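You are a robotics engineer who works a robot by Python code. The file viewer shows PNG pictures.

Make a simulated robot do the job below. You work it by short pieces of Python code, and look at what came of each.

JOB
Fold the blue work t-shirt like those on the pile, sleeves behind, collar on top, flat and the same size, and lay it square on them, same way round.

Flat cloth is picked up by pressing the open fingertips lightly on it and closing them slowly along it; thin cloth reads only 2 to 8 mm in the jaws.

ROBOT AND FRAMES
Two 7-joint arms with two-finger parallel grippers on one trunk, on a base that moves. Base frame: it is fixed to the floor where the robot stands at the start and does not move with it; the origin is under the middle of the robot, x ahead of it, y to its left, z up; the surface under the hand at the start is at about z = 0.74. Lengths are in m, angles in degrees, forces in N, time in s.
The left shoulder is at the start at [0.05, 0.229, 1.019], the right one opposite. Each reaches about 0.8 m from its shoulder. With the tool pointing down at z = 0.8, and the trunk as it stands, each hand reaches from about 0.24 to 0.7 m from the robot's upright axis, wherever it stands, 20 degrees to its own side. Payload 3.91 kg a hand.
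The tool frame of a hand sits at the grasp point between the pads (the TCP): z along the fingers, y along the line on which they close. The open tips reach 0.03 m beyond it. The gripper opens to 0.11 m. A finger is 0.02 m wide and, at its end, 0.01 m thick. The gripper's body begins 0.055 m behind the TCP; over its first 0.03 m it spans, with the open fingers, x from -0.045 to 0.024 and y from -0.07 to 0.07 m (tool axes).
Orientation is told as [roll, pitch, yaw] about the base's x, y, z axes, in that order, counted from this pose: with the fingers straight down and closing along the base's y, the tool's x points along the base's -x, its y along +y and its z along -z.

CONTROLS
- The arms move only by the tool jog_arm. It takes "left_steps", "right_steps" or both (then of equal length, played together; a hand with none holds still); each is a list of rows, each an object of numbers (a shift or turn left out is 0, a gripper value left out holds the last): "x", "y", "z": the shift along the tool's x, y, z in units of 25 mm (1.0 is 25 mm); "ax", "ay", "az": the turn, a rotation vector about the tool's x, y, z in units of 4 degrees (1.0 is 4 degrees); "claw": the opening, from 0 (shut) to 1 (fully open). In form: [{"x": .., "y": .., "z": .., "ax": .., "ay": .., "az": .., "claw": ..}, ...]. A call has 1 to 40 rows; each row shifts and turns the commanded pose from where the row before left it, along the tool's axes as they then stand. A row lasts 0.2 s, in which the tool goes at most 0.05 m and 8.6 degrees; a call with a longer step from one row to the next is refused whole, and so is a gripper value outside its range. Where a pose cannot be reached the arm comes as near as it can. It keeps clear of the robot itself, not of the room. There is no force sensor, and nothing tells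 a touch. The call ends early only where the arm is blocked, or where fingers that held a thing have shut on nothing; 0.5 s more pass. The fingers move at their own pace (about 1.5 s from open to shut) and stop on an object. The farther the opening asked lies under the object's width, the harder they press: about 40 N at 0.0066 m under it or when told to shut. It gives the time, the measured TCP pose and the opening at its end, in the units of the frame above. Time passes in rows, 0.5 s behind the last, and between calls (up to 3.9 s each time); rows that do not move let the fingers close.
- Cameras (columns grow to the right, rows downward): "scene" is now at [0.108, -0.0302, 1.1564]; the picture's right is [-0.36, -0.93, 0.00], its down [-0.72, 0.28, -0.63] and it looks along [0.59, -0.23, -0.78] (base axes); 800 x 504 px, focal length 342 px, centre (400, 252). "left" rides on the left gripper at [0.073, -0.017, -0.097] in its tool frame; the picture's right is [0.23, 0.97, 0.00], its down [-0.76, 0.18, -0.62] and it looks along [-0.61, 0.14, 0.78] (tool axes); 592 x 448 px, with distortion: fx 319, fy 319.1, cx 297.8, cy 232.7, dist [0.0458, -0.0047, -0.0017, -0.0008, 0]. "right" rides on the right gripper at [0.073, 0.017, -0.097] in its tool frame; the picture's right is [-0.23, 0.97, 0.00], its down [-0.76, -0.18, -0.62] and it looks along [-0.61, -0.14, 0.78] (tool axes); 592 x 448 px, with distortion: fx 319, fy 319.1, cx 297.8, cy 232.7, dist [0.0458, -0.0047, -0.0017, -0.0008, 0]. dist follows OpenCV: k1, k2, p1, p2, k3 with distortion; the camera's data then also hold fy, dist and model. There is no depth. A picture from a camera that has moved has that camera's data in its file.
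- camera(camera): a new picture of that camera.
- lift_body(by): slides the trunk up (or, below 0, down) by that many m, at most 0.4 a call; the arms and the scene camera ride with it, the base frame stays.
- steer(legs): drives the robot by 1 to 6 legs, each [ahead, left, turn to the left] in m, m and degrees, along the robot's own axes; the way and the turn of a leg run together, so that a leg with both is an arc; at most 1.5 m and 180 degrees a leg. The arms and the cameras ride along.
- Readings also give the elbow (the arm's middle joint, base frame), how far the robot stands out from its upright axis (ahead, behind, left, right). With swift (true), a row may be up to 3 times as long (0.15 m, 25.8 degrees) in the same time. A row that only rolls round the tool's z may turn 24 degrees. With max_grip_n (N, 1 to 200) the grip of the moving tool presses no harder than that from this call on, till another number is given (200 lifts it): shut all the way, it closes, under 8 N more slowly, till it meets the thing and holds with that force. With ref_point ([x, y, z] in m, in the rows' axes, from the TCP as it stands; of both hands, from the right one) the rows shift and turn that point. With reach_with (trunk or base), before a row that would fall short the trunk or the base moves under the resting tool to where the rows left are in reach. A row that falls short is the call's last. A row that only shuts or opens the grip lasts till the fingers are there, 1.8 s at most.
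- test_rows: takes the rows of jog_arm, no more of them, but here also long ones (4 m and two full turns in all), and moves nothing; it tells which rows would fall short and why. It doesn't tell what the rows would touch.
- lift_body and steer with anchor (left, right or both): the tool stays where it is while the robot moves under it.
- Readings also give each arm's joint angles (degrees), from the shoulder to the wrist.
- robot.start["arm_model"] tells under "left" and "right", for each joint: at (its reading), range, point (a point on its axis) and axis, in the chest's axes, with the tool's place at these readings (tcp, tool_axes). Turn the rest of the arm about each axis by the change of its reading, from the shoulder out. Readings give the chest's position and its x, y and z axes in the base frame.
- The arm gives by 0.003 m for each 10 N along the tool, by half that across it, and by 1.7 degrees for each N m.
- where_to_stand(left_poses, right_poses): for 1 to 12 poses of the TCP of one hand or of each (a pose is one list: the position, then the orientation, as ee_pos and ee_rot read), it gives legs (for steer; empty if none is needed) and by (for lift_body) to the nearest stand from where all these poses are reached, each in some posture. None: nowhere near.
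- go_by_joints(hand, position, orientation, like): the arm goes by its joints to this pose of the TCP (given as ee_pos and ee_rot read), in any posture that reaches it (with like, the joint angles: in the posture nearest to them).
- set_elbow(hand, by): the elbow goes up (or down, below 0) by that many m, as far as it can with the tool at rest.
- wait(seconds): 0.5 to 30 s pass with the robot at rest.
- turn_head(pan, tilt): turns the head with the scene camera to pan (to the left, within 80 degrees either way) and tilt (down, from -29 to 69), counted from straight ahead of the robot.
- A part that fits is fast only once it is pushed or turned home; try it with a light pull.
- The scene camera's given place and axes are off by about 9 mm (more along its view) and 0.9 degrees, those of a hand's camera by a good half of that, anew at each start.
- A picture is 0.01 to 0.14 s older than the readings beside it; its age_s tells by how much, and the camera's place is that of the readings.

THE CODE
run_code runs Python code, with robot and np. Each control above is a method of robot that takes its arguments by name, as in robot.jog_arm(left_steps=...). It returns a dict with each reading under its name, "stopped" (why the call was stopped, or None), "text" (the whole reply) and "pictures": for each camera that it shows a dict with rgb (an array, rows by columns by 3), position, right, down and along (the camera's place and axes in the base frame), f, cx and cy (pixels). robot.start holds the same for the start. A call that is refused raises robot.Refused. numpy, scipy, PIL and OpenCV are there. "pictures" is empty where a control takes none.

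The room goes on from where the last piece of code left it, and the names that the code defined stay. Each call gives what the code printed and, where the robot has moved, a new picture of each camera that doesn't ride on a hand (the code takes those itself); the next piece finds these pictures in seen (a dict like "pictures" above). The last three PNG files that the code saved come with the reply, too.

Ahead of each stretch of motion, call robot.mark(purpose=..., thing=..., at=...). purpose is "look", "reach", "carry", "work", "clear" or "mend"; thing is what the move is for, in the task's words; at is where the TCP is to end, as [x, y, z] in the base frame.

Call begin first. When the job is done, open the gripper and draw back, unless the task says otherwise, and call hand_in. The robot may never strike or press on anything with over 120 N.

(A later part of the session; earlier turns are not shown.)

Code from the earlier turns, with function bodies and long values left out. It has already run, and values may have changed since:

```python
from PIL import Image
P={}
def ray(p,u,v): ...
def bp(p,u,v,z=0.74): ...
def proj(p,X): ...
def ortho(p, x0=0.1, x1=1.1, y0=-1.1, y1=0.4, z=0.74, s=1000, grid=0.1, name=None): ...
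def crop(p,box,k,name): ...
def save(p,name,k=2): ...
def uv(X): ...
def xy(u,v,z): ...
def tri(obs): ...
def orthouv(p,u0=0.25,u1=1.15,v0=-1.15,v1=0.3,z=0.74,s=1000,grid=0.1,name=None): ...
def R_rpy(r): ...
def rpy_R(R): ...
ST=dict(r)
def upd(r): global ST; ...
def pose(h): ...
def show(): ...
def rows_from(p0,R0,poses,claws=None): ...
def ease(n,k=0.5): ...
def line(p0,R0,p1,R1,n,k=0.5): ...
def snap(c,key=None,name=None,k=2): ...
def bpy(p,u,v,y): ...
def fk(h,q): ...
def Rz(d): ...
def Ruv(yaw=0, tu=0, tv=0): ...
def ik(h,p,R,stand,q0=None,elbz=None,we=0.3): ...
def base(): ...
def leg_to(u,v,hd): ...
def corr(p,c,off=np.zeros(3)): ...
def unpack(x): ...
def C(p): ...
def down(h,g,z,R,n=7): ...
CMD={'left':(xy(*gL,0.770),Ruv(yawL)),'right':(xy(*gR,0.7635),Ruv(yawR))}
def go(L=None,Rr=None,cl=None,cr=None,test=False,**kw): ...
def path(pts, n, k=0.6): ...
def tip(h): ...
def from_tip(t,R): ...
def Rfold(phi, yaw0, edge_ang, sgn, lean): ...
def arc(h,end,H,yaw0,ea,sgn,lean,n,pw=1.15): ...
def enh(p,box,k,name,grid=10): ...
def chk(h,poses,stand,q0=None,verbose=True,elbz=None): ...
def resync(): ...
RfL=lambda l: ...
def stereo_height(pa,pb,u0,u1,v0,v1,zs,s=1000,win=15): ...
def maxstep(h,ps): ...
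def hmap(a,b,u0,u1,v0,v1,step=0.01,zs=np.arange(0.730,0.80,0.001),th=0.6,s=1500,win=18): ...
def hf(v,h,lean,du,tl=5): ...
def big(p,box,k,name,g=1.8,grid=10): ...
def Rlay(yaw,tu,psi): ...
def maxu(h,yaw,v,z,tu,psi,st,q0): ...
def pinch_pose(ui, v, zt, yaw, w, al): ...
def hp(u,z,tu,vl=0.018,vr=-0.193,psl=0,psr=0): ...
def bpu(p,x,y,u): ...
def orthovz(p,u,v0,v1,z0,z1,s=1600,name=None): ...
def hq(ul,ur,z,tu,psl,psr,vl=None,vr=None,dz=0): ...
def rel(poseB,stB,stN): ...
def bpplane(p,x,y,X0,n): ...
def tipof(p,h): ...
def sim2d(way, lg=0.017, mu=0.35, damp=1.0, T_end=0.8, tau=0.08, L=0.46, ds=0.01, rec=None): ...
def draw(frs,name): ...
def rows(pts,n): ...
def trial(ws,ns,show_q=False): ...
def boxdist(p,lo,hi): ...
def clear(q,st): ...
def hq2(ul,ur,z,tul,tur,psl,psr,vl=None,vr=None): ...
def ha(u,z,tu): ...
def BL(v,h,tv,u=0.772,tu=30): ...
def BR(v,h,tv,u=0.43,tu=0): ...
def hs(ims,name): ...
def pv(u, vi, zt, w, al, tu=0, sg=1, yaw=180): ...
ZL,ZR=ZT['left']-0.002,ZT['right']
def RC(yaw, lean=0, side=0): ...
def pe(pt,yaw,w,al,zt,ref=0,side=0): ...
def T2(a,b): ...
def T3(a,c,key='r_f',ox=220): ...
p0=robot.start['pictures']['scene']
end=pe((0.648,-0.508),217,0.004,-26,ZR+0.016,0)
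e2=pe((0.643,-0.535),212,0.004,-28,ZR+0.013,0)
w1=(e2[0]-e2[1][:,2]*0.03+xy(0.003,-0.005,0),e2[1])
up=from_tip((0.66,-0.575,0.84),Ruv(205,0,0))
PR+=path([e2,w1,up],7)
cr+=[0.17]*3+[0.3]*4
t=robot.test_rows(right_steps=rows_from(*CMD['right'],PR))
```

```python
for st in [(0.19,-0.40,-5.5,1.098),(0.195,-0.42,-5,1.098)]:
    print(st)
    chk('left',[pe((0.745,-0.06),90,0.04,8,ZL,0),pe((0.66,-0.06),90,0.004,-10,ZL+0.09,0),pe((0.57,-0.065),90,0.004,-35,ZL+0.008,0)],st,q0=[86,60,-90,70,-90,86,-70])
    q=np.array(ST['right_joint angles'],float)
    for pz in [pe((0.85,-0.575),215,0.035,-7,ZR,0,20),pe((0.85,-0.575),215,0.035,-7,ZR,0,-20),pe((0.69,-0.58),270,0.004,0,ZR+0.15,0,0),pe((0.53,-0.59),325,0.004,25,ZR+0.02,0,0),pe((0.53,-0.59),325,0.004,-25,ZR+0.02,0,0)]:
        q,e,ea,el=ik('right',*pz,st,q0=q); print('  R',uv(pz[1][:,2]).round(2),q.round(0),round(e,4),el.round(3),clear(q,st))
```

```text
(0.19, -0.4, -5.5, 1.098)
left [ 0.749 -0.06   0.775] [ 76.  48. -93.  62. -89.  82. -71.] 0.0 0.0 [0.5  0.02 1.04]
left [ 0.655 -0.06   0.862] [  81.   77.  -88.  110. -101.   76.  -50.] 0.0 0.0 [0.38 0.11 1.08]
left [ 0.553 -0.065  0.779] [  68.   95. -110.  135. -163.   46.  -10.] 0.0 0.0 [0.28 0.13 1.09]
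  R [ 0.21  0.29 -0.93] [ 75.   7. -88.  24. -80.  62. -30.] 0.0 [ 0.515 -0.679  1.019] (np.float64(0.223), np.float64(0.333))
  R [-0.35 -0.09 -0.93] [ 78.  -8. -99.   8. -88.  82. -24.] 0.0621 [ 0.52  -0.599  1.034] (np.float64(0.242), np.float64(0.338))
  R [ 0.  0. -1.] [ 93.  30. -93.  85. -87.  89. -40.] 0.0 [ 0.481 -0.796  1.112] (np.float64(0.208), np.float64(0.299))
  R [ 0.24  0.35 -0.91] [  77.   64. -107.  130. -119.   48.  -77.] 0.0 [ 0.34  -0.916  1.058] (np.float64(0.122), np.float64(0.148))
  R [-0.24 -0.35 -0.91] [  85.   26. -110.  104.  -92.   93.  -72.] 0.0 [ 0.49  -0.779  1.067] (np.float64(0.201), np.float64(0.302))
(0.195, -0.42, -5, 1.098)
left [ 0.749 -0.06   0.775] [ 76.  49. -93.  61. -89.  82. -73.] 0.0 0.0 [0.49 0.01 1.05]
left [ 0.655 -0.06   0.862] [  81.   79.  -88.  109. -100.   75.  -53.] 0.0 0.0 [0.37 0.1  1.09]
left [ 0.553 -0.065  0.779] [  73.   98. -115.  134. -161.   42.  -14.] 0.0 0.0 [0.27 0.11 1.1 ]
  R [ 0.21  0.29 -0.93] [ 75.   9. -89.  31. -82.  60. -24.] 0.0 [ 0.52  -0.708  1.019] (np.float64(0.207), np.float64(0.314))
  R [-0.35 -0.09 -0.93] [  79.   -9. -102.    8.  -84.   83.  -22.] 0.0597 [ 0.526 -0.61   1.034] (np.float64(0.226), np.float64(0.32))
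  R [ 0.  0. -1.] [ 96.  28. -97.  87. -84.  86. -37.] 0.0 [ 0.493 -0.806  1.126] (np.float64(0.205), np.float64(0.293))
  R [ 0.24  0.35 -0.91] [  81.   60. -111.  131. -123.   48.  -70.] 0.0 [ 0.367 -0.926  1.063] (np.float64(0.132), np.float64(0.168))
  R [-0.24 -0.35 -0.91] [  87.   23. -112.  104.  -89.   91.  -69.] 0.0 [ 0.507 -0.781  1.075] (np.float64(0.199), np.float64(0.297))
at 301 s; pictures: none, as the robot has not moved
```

```python
Lh=pe((0.738,-0.065),90,0.04,8,ZL+0.05,0); Rh=pe((0.835,-0.582),215,0.04,-7,ZR+0.075,0,28)
robot.mark(purpose='reach',thing='far hem corner and far sleeve of the blue t-shirt',at=list(map(float,Rh[0])))
lg=leg_to(0.194,-0.42,-4.5); print(lg)
r=upd(robot.steer(legs=[lg])); resync(); show(); print(base(),tip('left'),tip('right'))
PL=path([CMD['left'],Lh],10); PR=path([CMD['right'],Rh],10)
t=robot.test_rows(left_steps=rows_from(*CMD['left'],PL),right_steps=rows_from(*CMD['right'],PR)); print(t['text'],maxstep('left',PL),maxstep('right',PR))
if 'every row' in t['text']:
    r=go(PL,PR,cl=0.04/0.11,cr=0.04/0.11)
    s=snap('scene','s_k'); r=snap('right','r_k','r_b.png',2); l=snap('left','l_k','l_b.png',2)
    a=orthouv(C(P['r_k']),0.72,0.98,-0.70,-0.38,z=0.742,s=3000,grid=0.025)
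    Image.fromarray(np.clip(a*1.4,0,255).astype(np.uint8)).save('o_a.png')
```

```text
[0.042752642190133104, 0.039785892183518995, 5.0]
left uv [ 0.4767 -0.0122  0.8446] rot [0.0, 0.0, 101.8] w 0.03 q [83.2, 108.8, -98.8, 131.4, -98.6, 77.1, -57.0] elb [0.21  0.108 1.105]
right uv [ 0.7164 -0.4996  0.871 ] rot [-0.2, 0.2, -143.2] w 0.0332 q [90.7, 13.4, -98.1, 73.1, -87.0, 82.4, 24.8] elb [ 0.528 -0.732  1.099]
t 302.3 base uv [ 0.1983 -0.4215] head 2.4 chest [ 0.1966 -0.421   1.0981] out [0.62, 0.3, 0.59, 0.35] stopped None
(np.float64(0.198309059667067), np.float64(-0.4215096640101667), -4.6) [ 0.47666839 -0.01218207  0.8146    ] [ 0.71638939 -0.49948239  0.84100037]
every row is in reach (np.float64(0.036), np.float64(1.2)) (np.float64(0.0194), np.float64(3.9))
left uv [ 0.7416 -0.0656  0.8253] rot [7.9, -0.2, 97.2] w 0.04 q [83.1, 52.9, -94.9, 68.8, -87.5, 86.2, -69.3] elb [0.486 0.02  1.072]
right uv [ 0.8259 -0.5925  0.8456] rot [-6.9, 27.8, -137.9] w 0.0402 q [80.0, 25.9, -88.2, 60.8, -85.7, 56.7, -10.3] elb [ 0.5   -0.795  1.049]
t 304.8 base uv [ 0.1985 -0.4213] head 2.4 chest [ 0.1965 -0.4211  1.0984] out [0.7, 0.3, 0.52, 0.41] stopped None
left meas-cmd [-0.0005 -0.0006  0.0007] 0.3
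right meas-cmd [0.0002 0.0006 0.0002] 0.2
at 305 s; pictures: scene, r_b.png, l_b.png, o_a.png
```

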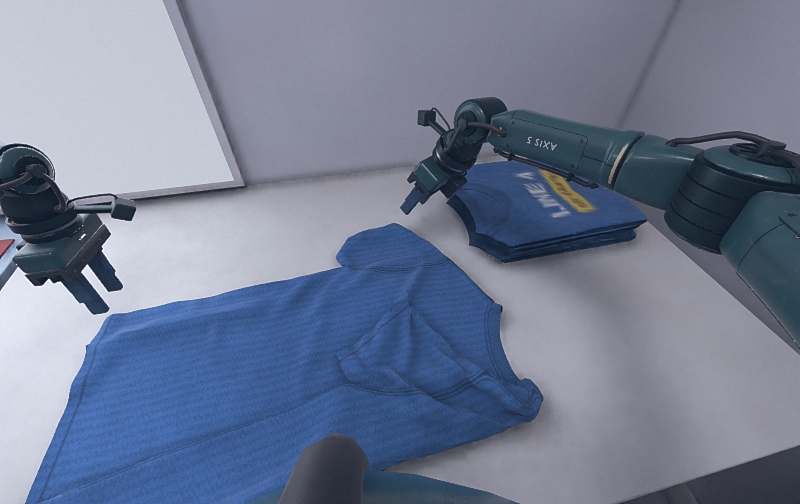

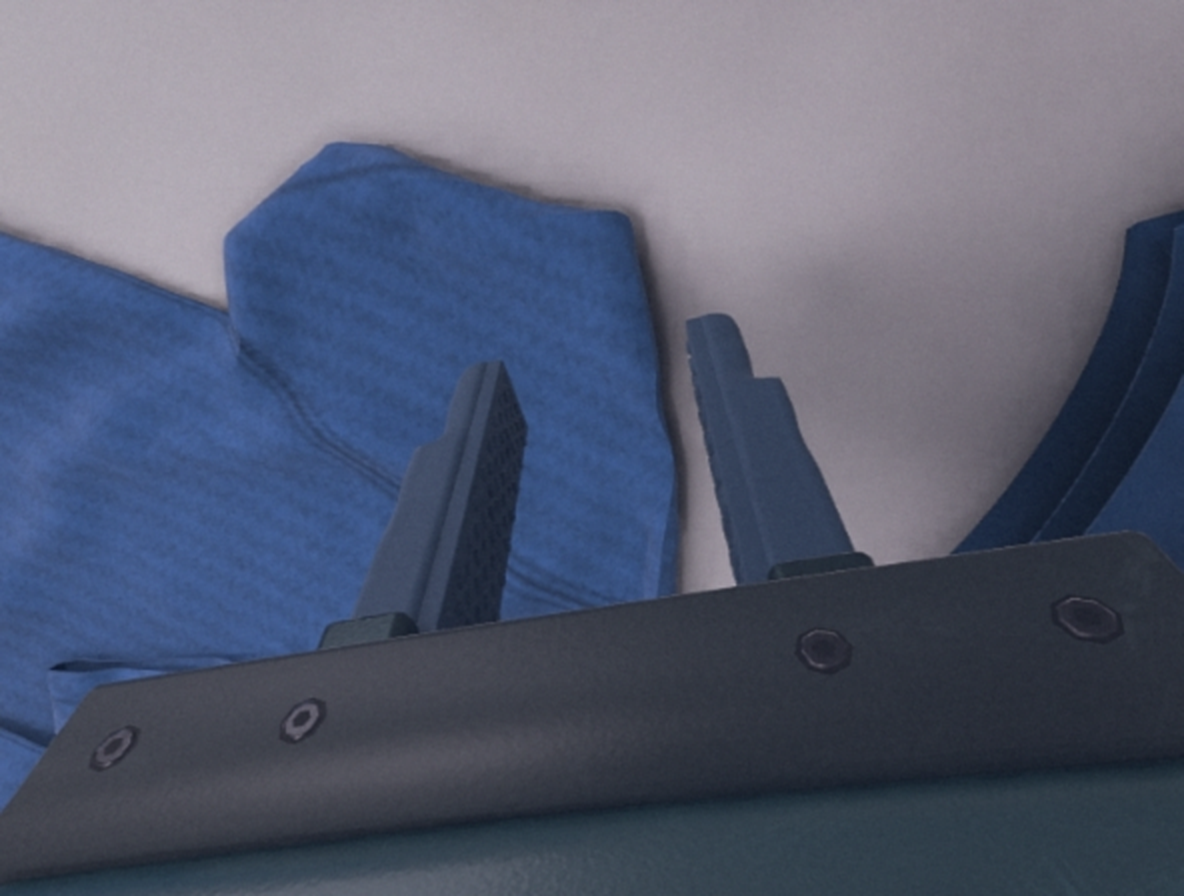

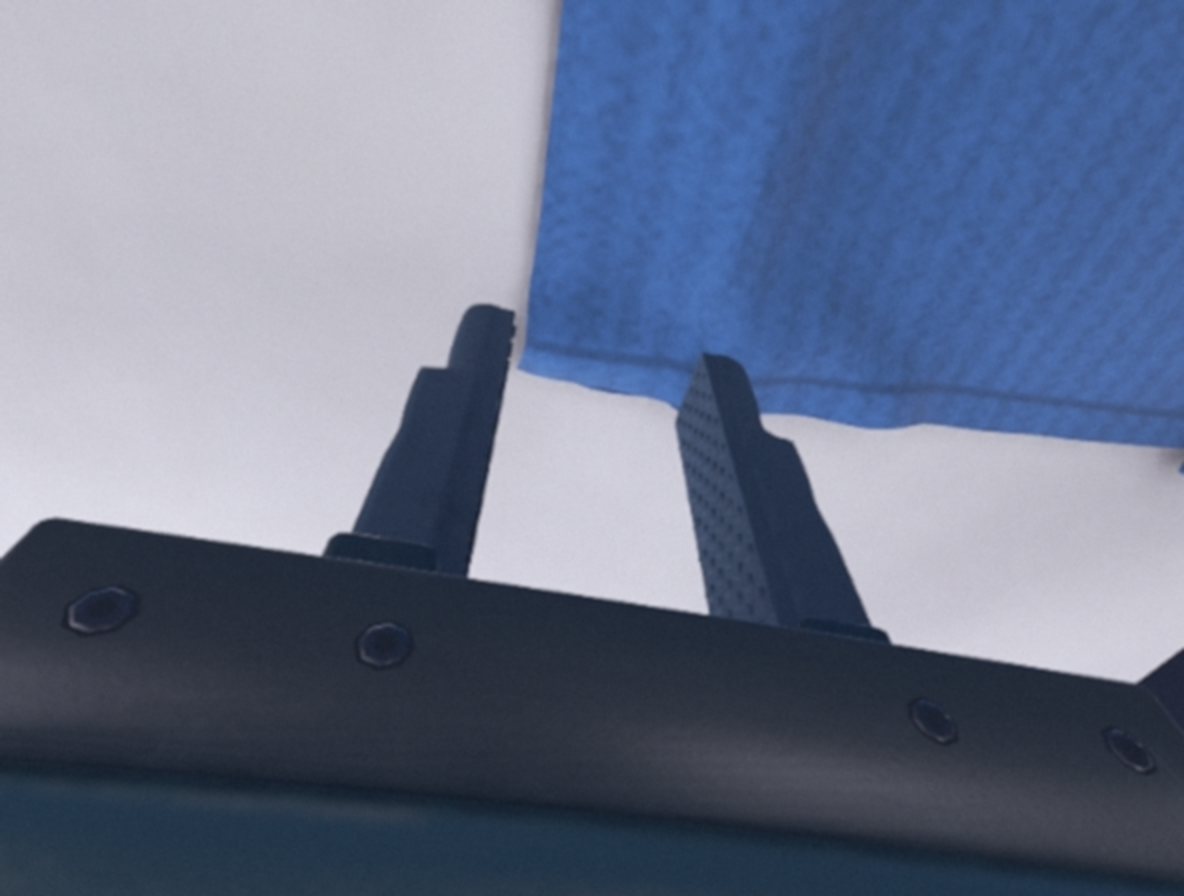

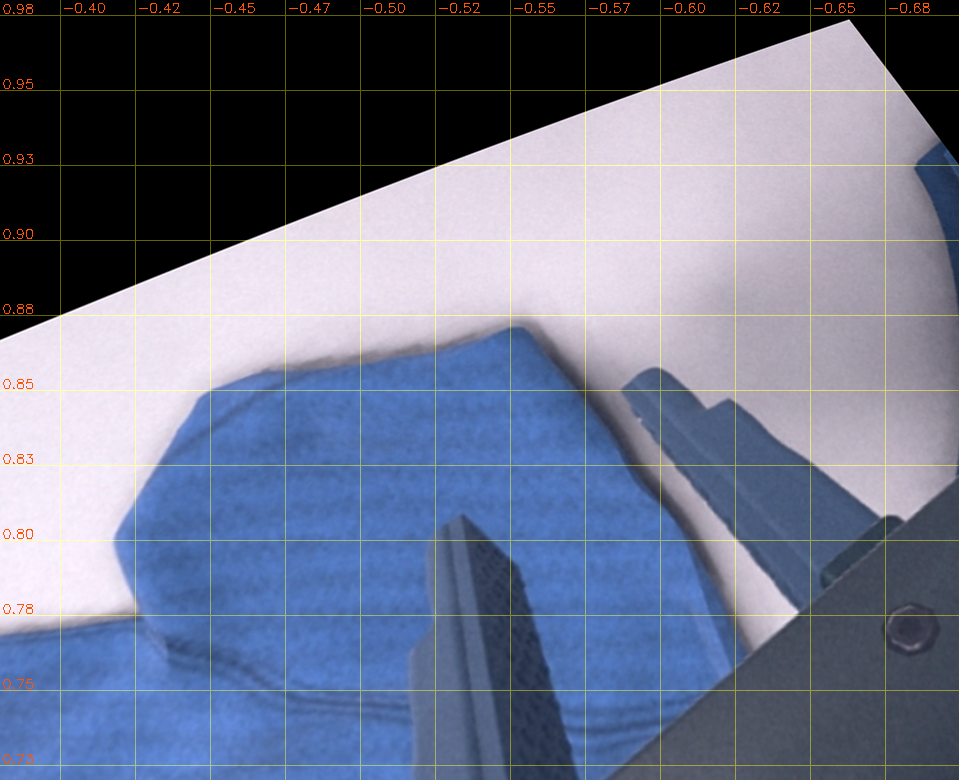

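```python
ptL=(0.729,-0.066); ptR=(0.829,-0.5625); ywR=217
GL=pe(ptL,90,0.034,7,ZL+0.001,1); GR=pe(ptR,ywR,0.032,-7,ZR+0.0015,-1,28)
PL=line(*CMD['left'],*GL,6); PR=line(*CMD['right'],*GR,6)
t=robot.test_rows(left_steps=rows_from(*CMD['left'],PL),right_steps=rows_from(*CMD['right'],PR)); print(t['text'],maxstep('left',PL),maxstep('right',PR))
if 'every row' in t['text']:
    r=go(PL,PR,cl=0.034/0.11,cr=0.032/0.11)
    r=snap('right','r_l'); l=snap('left','l_l')
    hs([np.clip(P['l_l']['rgb']*1.2,0,255).astype(np.uint8),np.clip(P['r_l']['rgb']*1.4,0,255).astype(np.uint8)],'o_a.png')
```

```text
every row is in reach (np.float64(0.0105), np.float64(0.2)) (np.float64(0.0155), np.float64(0.4))
left uv [ 0.7493 -0.0659  0.775 ] rot [6.9, 0.0, 97.1] w 0.034 q [77.6, 49.7, -95.2, 63.3, -88.3, 79.8, -71.6] elb [0.494 0.008 1.05 ]
right uv [ 0.8297 -0.587   0.7718] rot [-6.9, 27.9, -136.2] w 0.0321 q [72.7, 20.8, -87.9, 50.8, -85.0, 51.4, -19.2] elb [ 0.502 -0.768  1.011]
t 307.0 base uv [ 0.1986 -0.4213] head 2.4 chest [ 0.1966 -0.4211  1.0984] out [0.7, 0.3, 0.51, 0.38] stopped None
left meas-cmd [-0.0003  0.0001  0.0002] 0.1
right meas-cmd [ 0.0002 -0.0005  0.0004] 0.3
at 307 s; pictures: scene, o_a.png
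```

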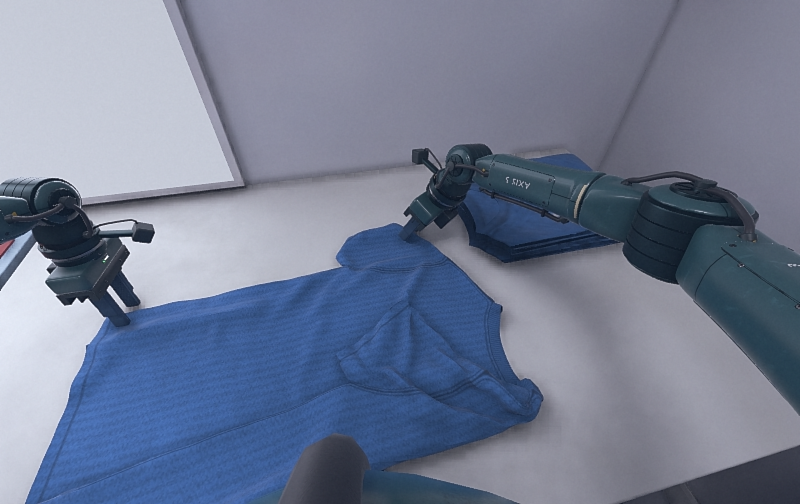

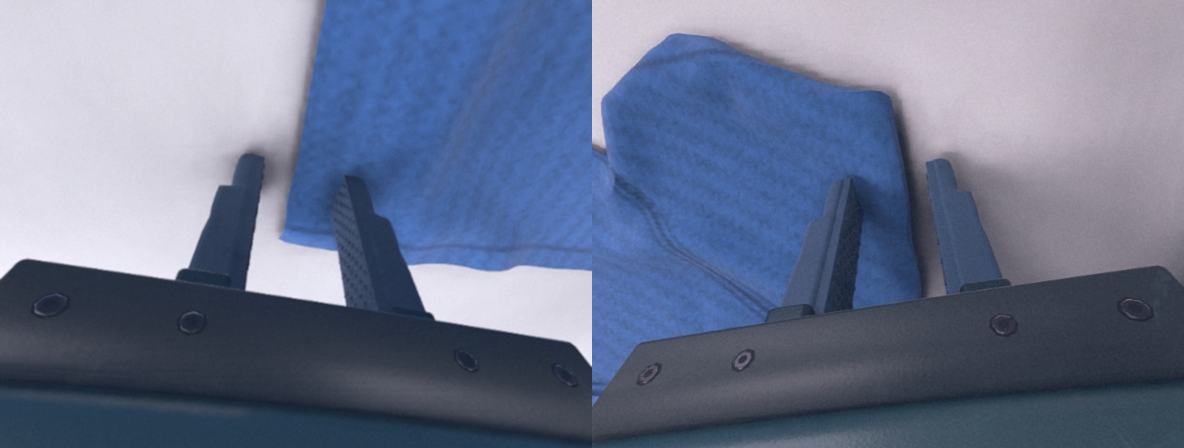

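```python
GL=pe(ptL,90,0.034,7,ZL-0.0025,1); GR=pe(ptR,ywR,0.032,-7,ZR-0.0025,-1,28)
r=go(line(*CMD['left'],*GL,2),line(*CMD['right'],*GR,2))
```

```text
left uv [ 0.7493 -0.0659  0.7747] rot [6.7, 0.0, 97.2] w 0.0335 q [77.5, 49.7, -95.2, 63.3, -88.5, 79.6, -71.5] elb [0.494 0.008 1.05 ]
right uv [ 0.829  -0.5873  0.7688] rot [-6.8, 28.0, -135.6] w 0.0321 q [72.3, 20.6, -87.7, 50.3, -84.8, 51.2, -20.4] elb [ 0.502 -0.768  1.009]
t 308.2 base uv [ 0.1986 -0.4213] head 2.4 chest [ 0.1959 -0.4216  1.0983] out [0.7, 0.3, 0.51, 0.38] stopped None
left meas-cmd [-0.0003  0.0001  0.0034] 0.4
right meas-cmd [-0.0006 -0.0008  0.0014] 0.4
at 308 s; pictures: scene
```

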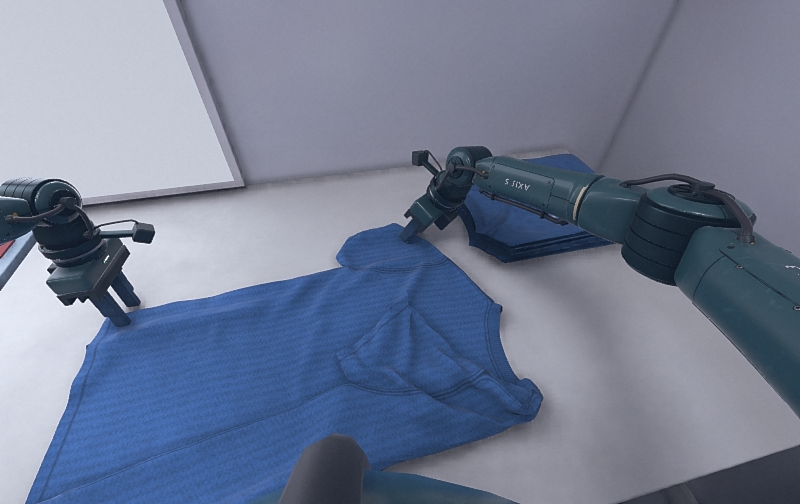

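```python
wsL=[0.028,0.022,0.016,0.010,0.004,0.004]; wsR=[0.026,0.020,0.015,0.010,0.004,0.004]
PL=[pe(ptL,90,w,7+0.6*i,ZL-0.001+0.0002*i,1) for i,w in enumerate(wsL)]
PR=[pe(ptR,ywR,w,-7-0.4*i,ZR-0.003+0.0002*i,-1,28) for i,w in enumerate(wsR)]
cl=[0.034/0.11]+[w/0.11 for w in wsL[:-2]]+[0.0]; cr=[0.032/0.11]+[w/0.11 for w in wsR[:-2]]+[0.0]
PL+=[PL[-1]]; PR+=[PR[-1]]; cl+=[0]; cr+=[0]
uL=pe((0.728,-0.064),90,0.004,6,ZL+0.03,0); uR=pe((0.815,-0.568),ywR+6,0.004,-5,ZR+0.085,0,24)
PL+=line(*PL[-1],*uL,6); PR+=line(*PR[-1],*uR,6); cl+=[0]*6; cr+=[0]*6
print(maxstep('left',PL),maxstep('right',PR))
robot.mark(purpose='work',thing='far side and sleeve of the blue t-shirt, folded onto the back',at=list(map(float,pe((0.55,-0.58),325,0.004,20,ZR+0.02,0)[0])))
r=go(PL,PR,cl=cl,cr=cr)
s=snap('scene','s_m'); r=snap('right','r_m'); l=snap('left','l_m')
hs([np.clip(P['l_m']['rgb']*1.2,0,255).astype(np.uint8),np.clip(P['r_m']['rgb']*1.4,0,255).astype(np.uint8)],'o_a.png')
big(P['s_m'],(300,150,520,330),5,'b_b.png',g=1.5,grid=20)
```

```text
(np.float64(0.0063), np.float64(0.8)) (np.float64(0.0183), np.float64(1.4))
left uv [ 0.7311 -0.0644  0.8029] rot [6.1, 0.1, 97.0] w 0.0022 q [81.6, 55.3, -97.0, 72.8, -88.0, 80.9, -67.9] elb [0.475 0.029 1.068]
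right uv [ 0.8072 -0.5792  0.8534] rot [-5.1, 24.1, -130.1] w 0.0027 q [81.5, 25.4, -88.6, 63.4, -85.7, 61.9, -13.6] elb [ 0.502 -0.792  1.056]
t 311.3 base uv [ 0.1986 -0.4213] head 2.4 chest [ 0.1965 -0.4215  1.0988] out [0.68, 0.3, 0.53, 0.41] stopped None
left meas-cmd [-0.     -0.0004  0.001 ] 0.1
right meas-cmd [-0.0007 -0.001   0.0001] 0.1
at 312 s; pictures: scene, o_a.png, b_b.png
```

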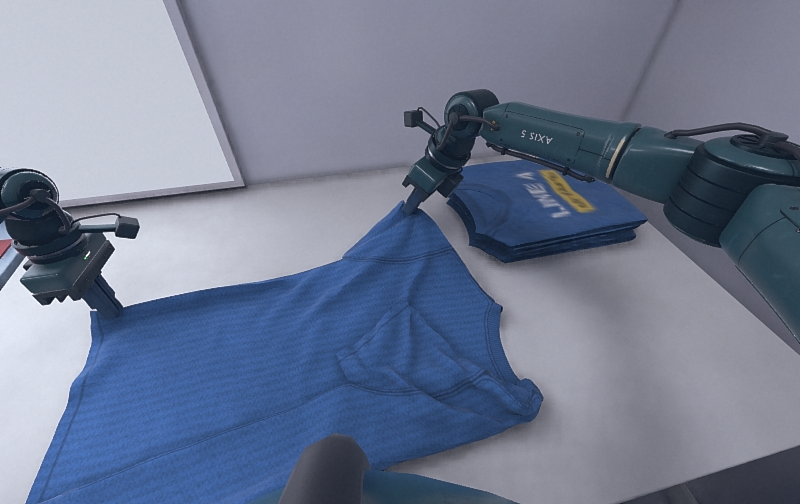

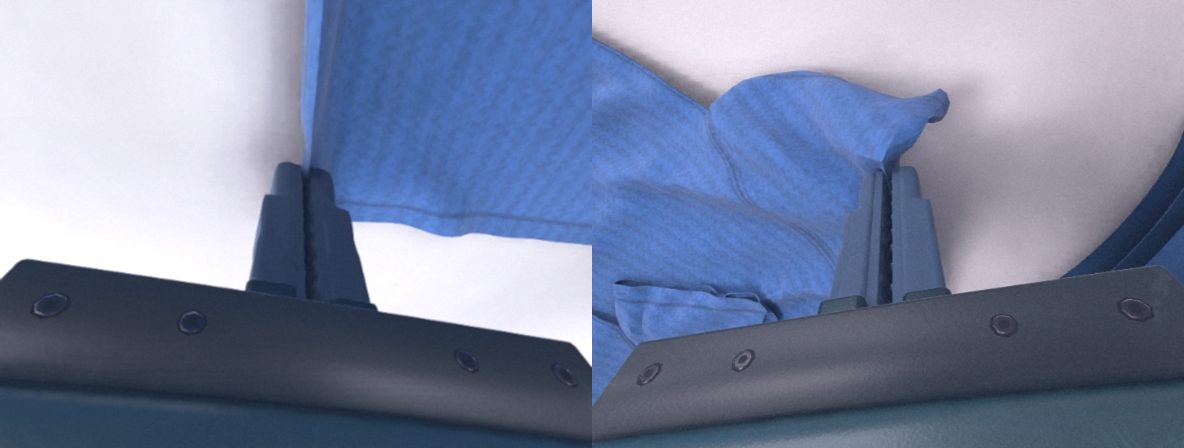

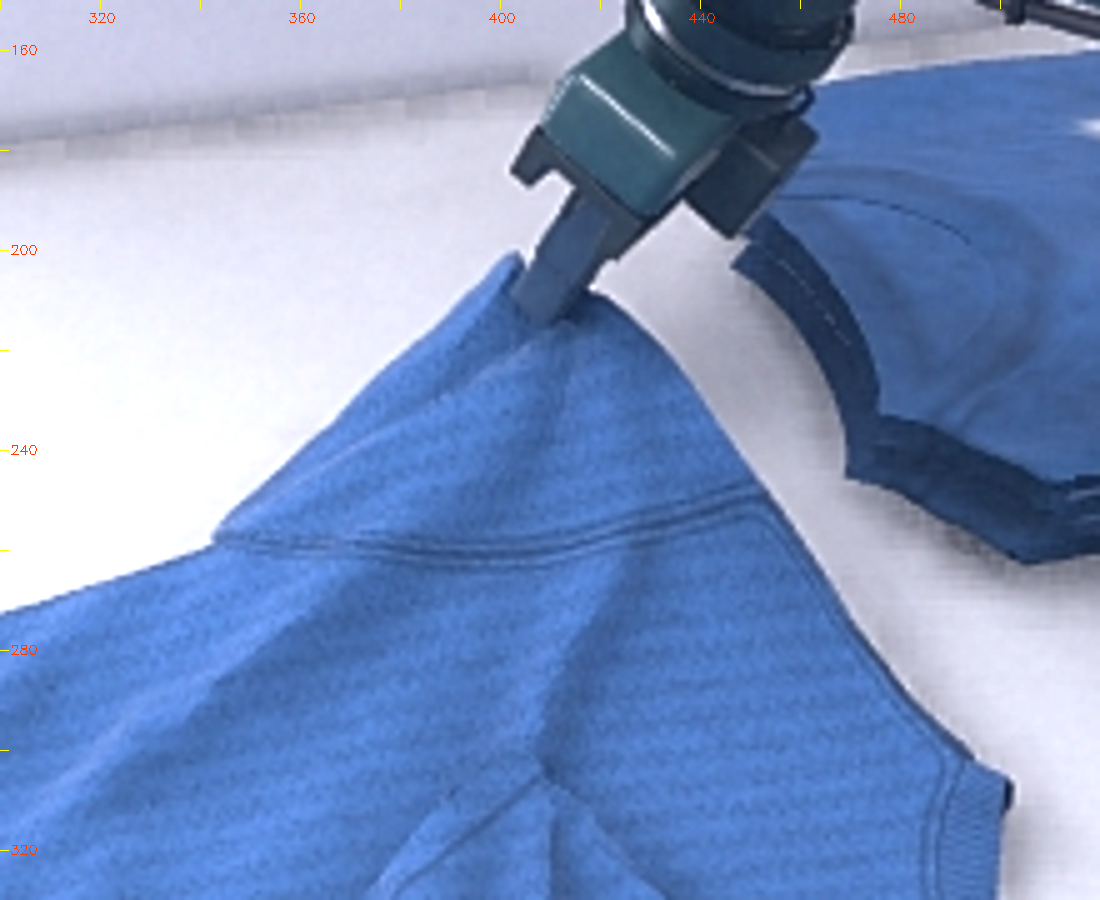

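```python
X,res=tri([(C(P['s_m']),403,201),(C(P['r_m']),352,97)]); print(uv(X),res)
X,res=tri([(C(P['s_m']),343,258),(C(P['r_m']),118,110)]); print(uv(X),res)
big(P['r_m'],(80,40,400,240),4,'b_a.png',g=1.7,grid=20)
a=orthouv(C(P['s_m']),0.3,1.0,-0.8,0.1,z=0.742,s=1200,grid=0.05,name='o_a.png')
```

```text
[ 0.85674172 -0.56790207  0.81705355] [array([-1.1, -0.2]), array([3. , 4.3])]
[ 0.7747602  -0.43609656  0.76617833] [array([-0.3, -0.1]), array([0.7, 0.8])]
at 312 s; pictures: b_a.png, o_a.png
```

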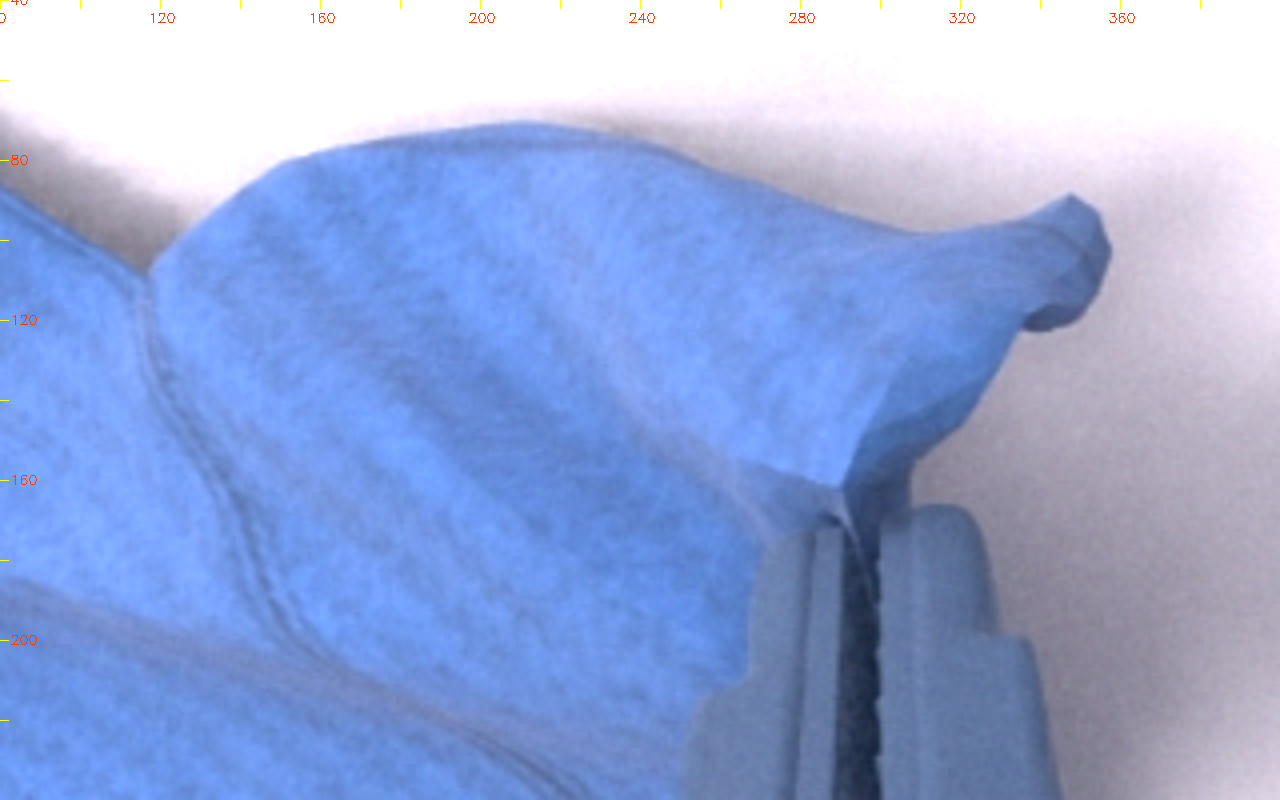

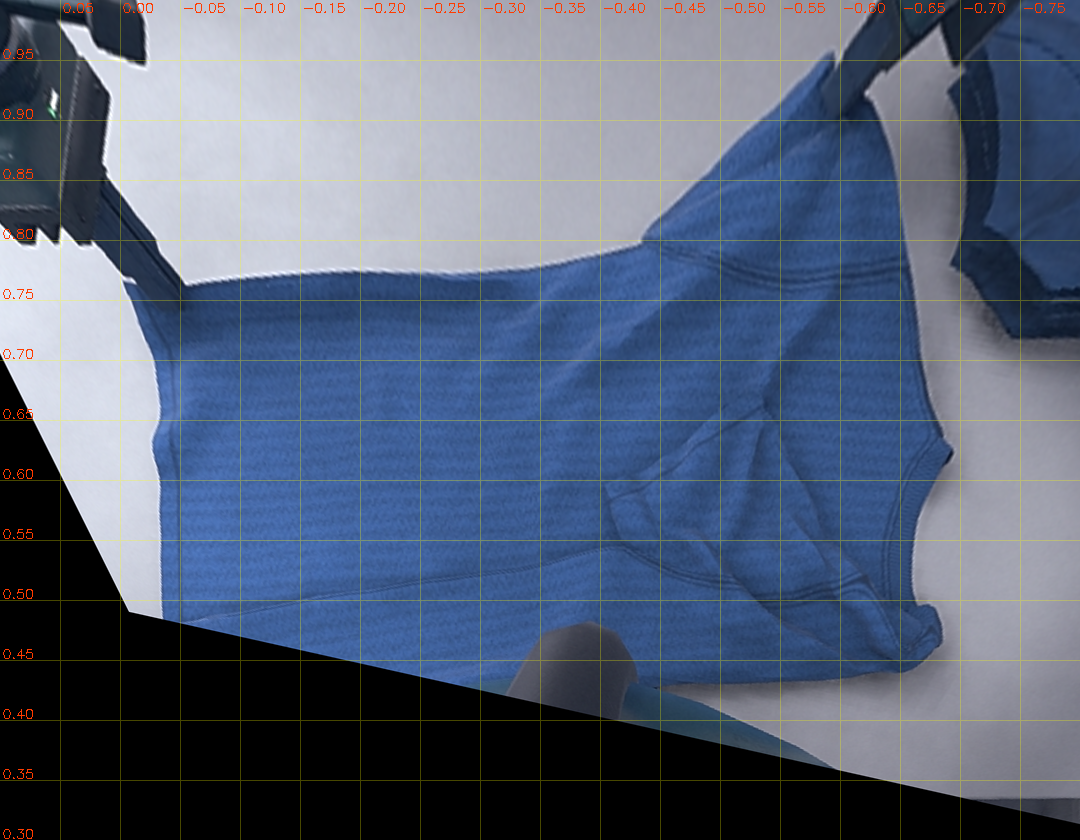

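```python
mL=pe((0.664,-0.066),90,0.004,-10,ZL+0.066,0); mR=pe((0.69,-0.575),272,0.004,0,ZR+0.138,0,8)
PL=path([CMD['left'],pe((0.70,-0.064),90,0.004,-2,ZL+0.056,0),mL],9)
PR=path([CMD['right'],pe((0.76,-0.572),245,0.004,-3,ZR+0.122,0,17),mR],9)
t=robot.test_rows(left_steps=rows_from(*CMD['left'],PL),right_steps=rows_from(*CMD['right'],PR)); print(t['text'],maxstep('left',PL),maxstep('right',PR))
if 'every row' in t['text']:
    r=go(PL,PR)
    s=snap('scene','s_n'); r=snap('right','r_n'); l=snap('left','l_n')
    hs([np.clip(P['l_n']['rgb']*1.2,0,255).astype(np.uint8),np.clip(P['r_n']['rgb']*1.4,0,255).astype(np.uint8)],'o_a.png')
    big(P['s_n'],(60,180,540,460),3,'b_b.png',g=1.4,grid=20)
```

```text
every row is in reach (np.float64(0.0117), np.float64(2.4)) (np.float64(0.0186), np.float64(7.6))
left uv [ 0.6588 -0.066   0.8383] rot [-9.8, 0.1, 96.9] w 0.0022 q [83.1, 77.1, -95.7, 108.0, -101.4, 70.8, -52.3] elb [0.378 0.092 1.086]
right uv [ 0.6896 -0.5801  0.9052] rot [0.1, 8.1, -81.0] w 0.0027 q [90.8, 32.7, -92.1, 88.4, -84.0, 82.2, -41.5] elb [ 0.486 -0.826  1.102]
t 313.9 base uv [ 0.1986 -0.4213] head 2.4 chest [ 0.1966 -0.4215  1.0988] out [0.57, 0.3, 0.59, 0.44] stopped None
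left meas-cmd [-0.  0.  0.] 0.2
right meas-cmd [-0.0005 -0.0009 -0.0003] 0.1
at 314 s; pictures: scene, o_a.png, b_b.png
```

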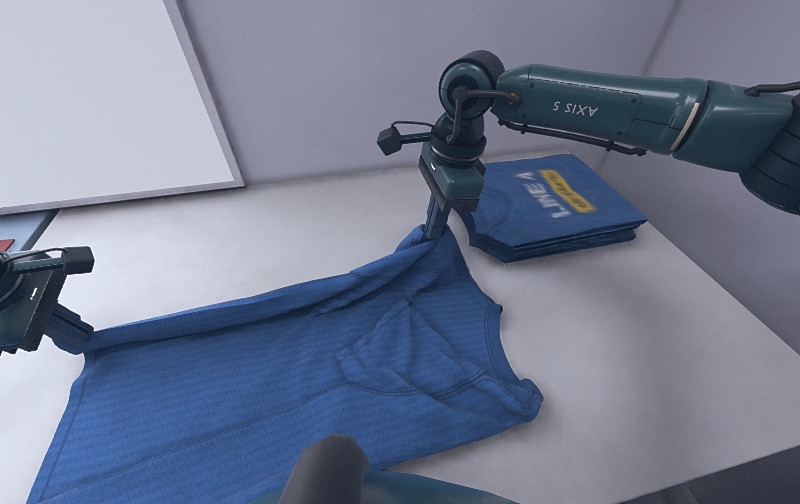

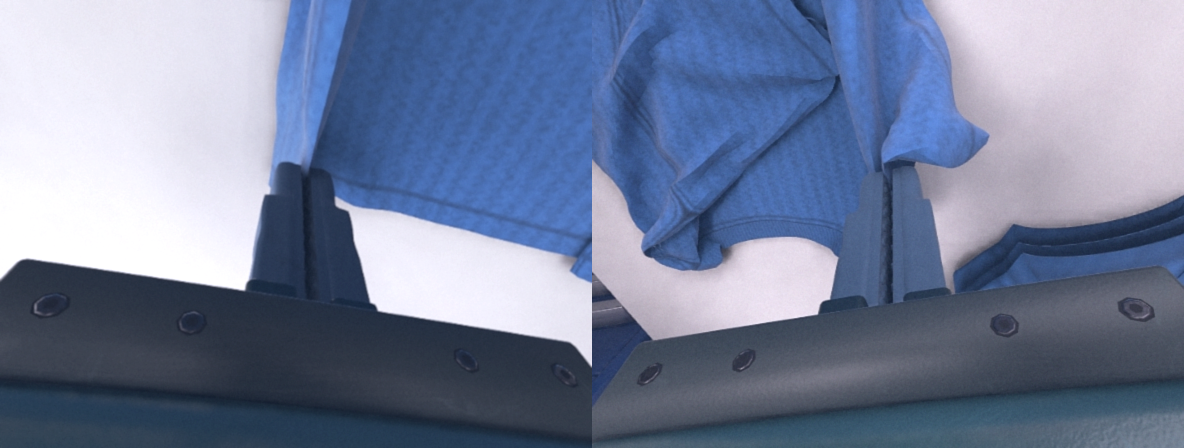

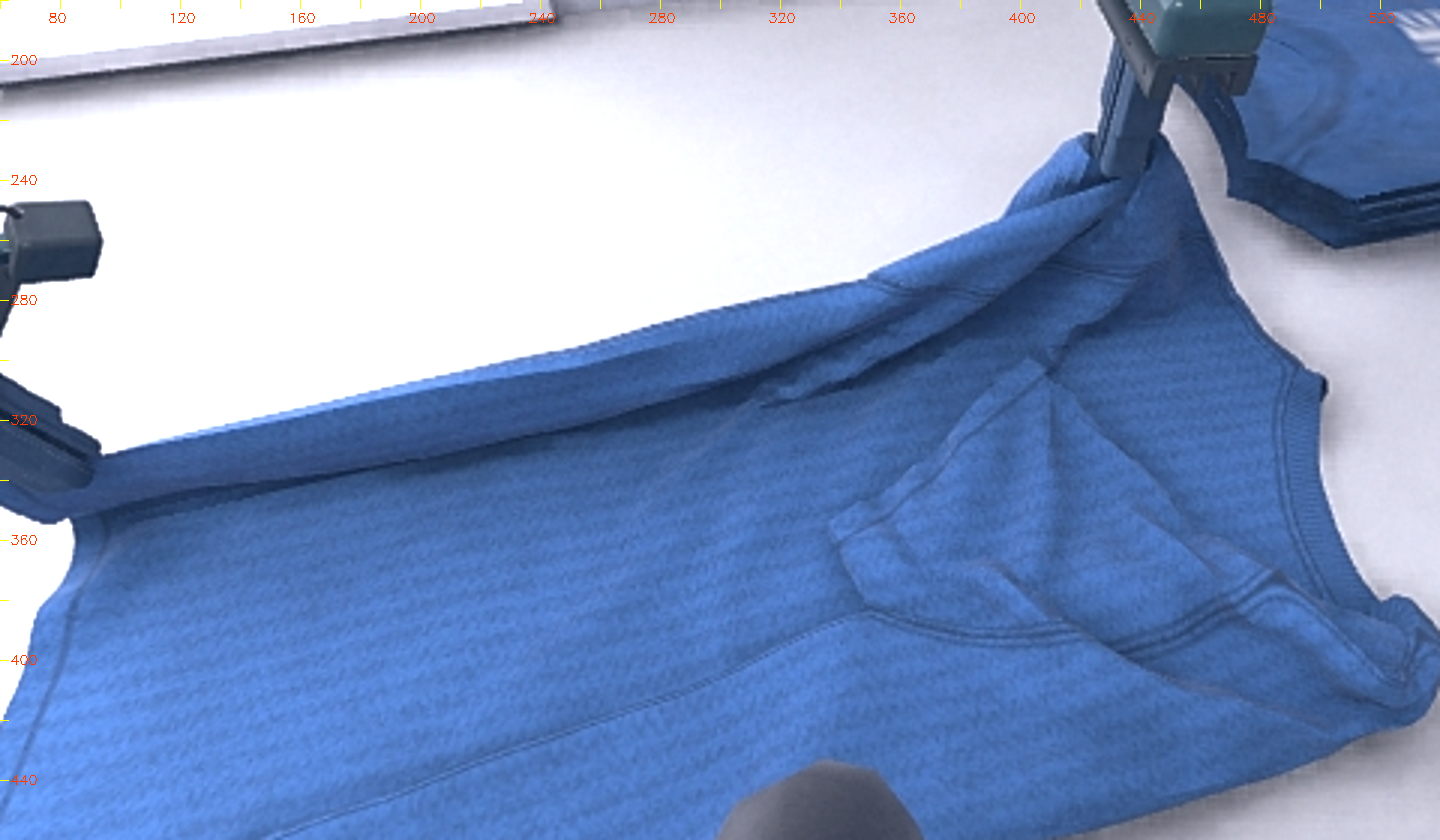

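```python
nL=pe((0.614,-0.068),90,0.004,-22,ZL+0.028,0); nR=pe((0.572,-0.582),328,0.004,8,ZR+0.06,0,0)
PL=path([CMD['left'],pe((0.635,-0.067),90,0.004,-16,ZL+0.054,0),nL],9)
PR=path([CMD['right'],pe((0.62,-0.58),302,0.004,4,ZR+0.113,0,3),nR],9)
t=robot.test_rows(left_steps=rows_from(*CMD['left'],PL),right_steps=rows_from(*CMD['right'],PR)); print(t['text'],maxstep('left',PL),maxstep('right',PR))
if 'every row' in t['text']:
    r=go(PL,PR)
    s=snap('scene','s_n'); r=snap('right','r_n'); l=snap('left','l_n')
    hs([np.clip(P['l_n']['rgb']*1.2,0,255).astype(np.uint8),np.clip(P['r_n']['rgb']*1.4,0,255).astype(np.uint8)],'o_a.png')
    a=orthouv(C(P['s_n']),0.3,1.0,-0.8,0.1,z=0.745,s=1200,grid=0.05,name='o_b.png')
```

```text
every row is in reach (np.float64(0.0097), np.float64(1.8)) (np.float64(0.0206), np.float64(8.5))
left uv [ 0.6026 -0.0678  0.8012] rot [-22.1, 0.3, 97.0] w 0.0022 q [74.9, 89.0, -100.5, 124.4, -123.7, 54.0, -38.1] elb [0.315 0.11  1.089]
right uv [ 0.5693 -0.5862  0.8278] rot [8.0, -0.1, -25.0] w 0.0027 q [83.4, 45.6, -99.0, 119.7, -102.8, 72.7, -77.0] elb [ 0.438 -0.88   1.069]
t 317.3 base uv [ 0.1986 -0.4213] head 2.4 chest [ 0.1965 -0.4215  1.0989] out [0.43, 0.3, 0.6, 0.5] stopped None
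left meas-cmd [-0.0001  0.0002  0.0006] 0.3
right meas-cmd [-0.0005 -0.0006  0.0002] 0.1
at 318 s; pictures: scene, o_a.png, o_b.png
```

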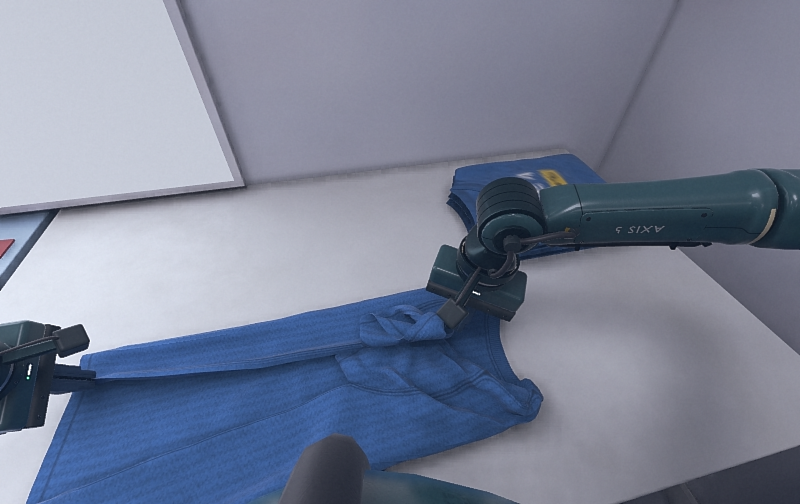

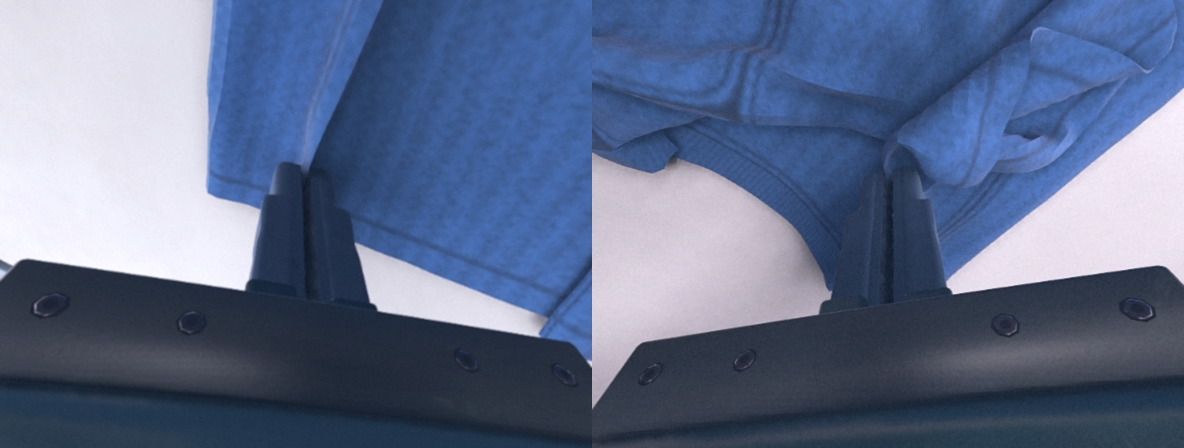

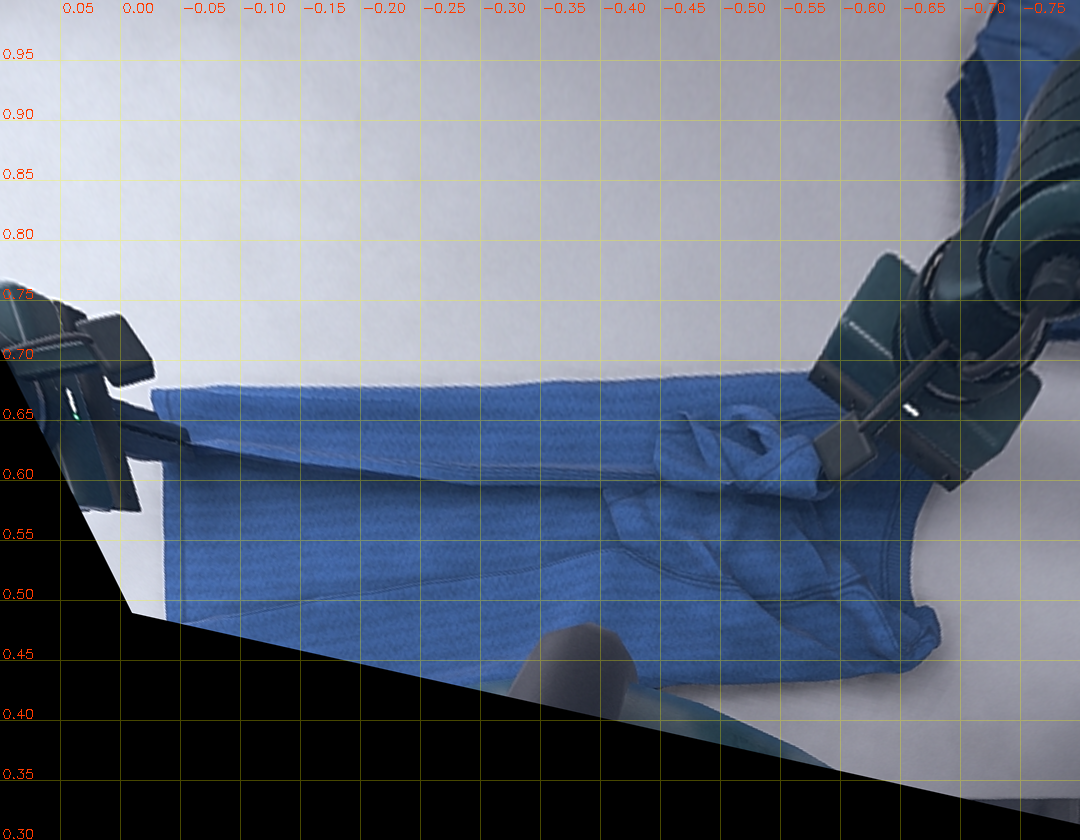

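```python
fL=pe((0.597,-0.068),90,0.004,-28,ZL+0.010,0); fR=pe((0.562,-0.583),328,0.004,12,ZR+0.02,0,0)
PL=line(*CMD['left'],*fL,4); PR=line(*CMD['right'],*fR,4)
cl=[0]*4; cr=[0]*4
PL+=[fL]*2; PR+=[fR]*2; cl+=[0.12,0.17]; cr+=[0.12,0.2]
wL=(fL[0]-fL[1][:,2]*0.035+xy(-0.004,0,0),fL[1]); wR=(fR[0]-fR[1][:,2]*0.03,fR[1])
hL=from_tip((0.60,-0.09,0.85),Ruv(90,0,0)); hR=from_tip((0.565,-0.575,0.835),Ruv(300,0,0))
PL+=path([fL,wL,hL],8); PR+=path([fR,wR,hR],8); cl+=[0.17]*3+[0.3]*5; cr+=[0.2]*3+[0.26]*5
t=robot.test_rows(left_steps=rows_from(*CMD['left'],PL),right_steps=rows_from(*CMD['right'],PR)); print(t['text'],maxstep('left',PL),maxstep('right',PR))
if 'every row' in t['text']:
    r=go(PL,PR,cl=cl,cr=cr)
    s=snap('scene','s_o'); r=snap('right','r_o'); l=snap('left','l_o')
    hs([np.clip(P['l_o']['rgb']*1.2,0,255).astype(np.uint8),np.clip(P['r_o']['rgb']*1.6,0,255).astype(np.uint8)],'o_a.png')
    a=orthouv(C(P['s_o']),0.3,1.0,-0.8,0.1,z=0.745,s=1200,grid=0.05,name='o_b.png')
    big(P['s_o'],(320,260,560,440),5,'b_b.png',g=1.6,grid=20)
```

```text
every row is in reach (np.float64(0.0182), np.float64(6.1)) (np.float64(0.0145), np.float64(6.6))
left uv [ 0.5993 -0.09    0.88  ] rot [0.0, -0.2, 97.0] w 0.0332 q [85.8, 79.6, -90.7, 117.2, -93.0, 86.2, -47.5] elb [0.366 0.097 1.092]
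right uv [ 0.5645 -0.5752  0.8646] rot [-0.1, -0.1, -53.0] w 0.0286 q [87.9, 39.5, -96.1, 117.8, -94.8, 84.4, -46.1] elb [ 0.463 -0.856  1.087]
t 326.0 base uv [ 0.1985 -0.4214] head 2.4 chest [ 0.1961 -0.4213  1.0974] out [0.44, 0.3, 0.59, 0.47] stopped None
left meas-cmd [-0.0007 -0.      0.    ] 0.2
right meas-cmd [-0.0005 -0.0002 -0.0004] 0.1
at 326 s; pictures: scene, o_a.png, o_b.png, b_b.png
```

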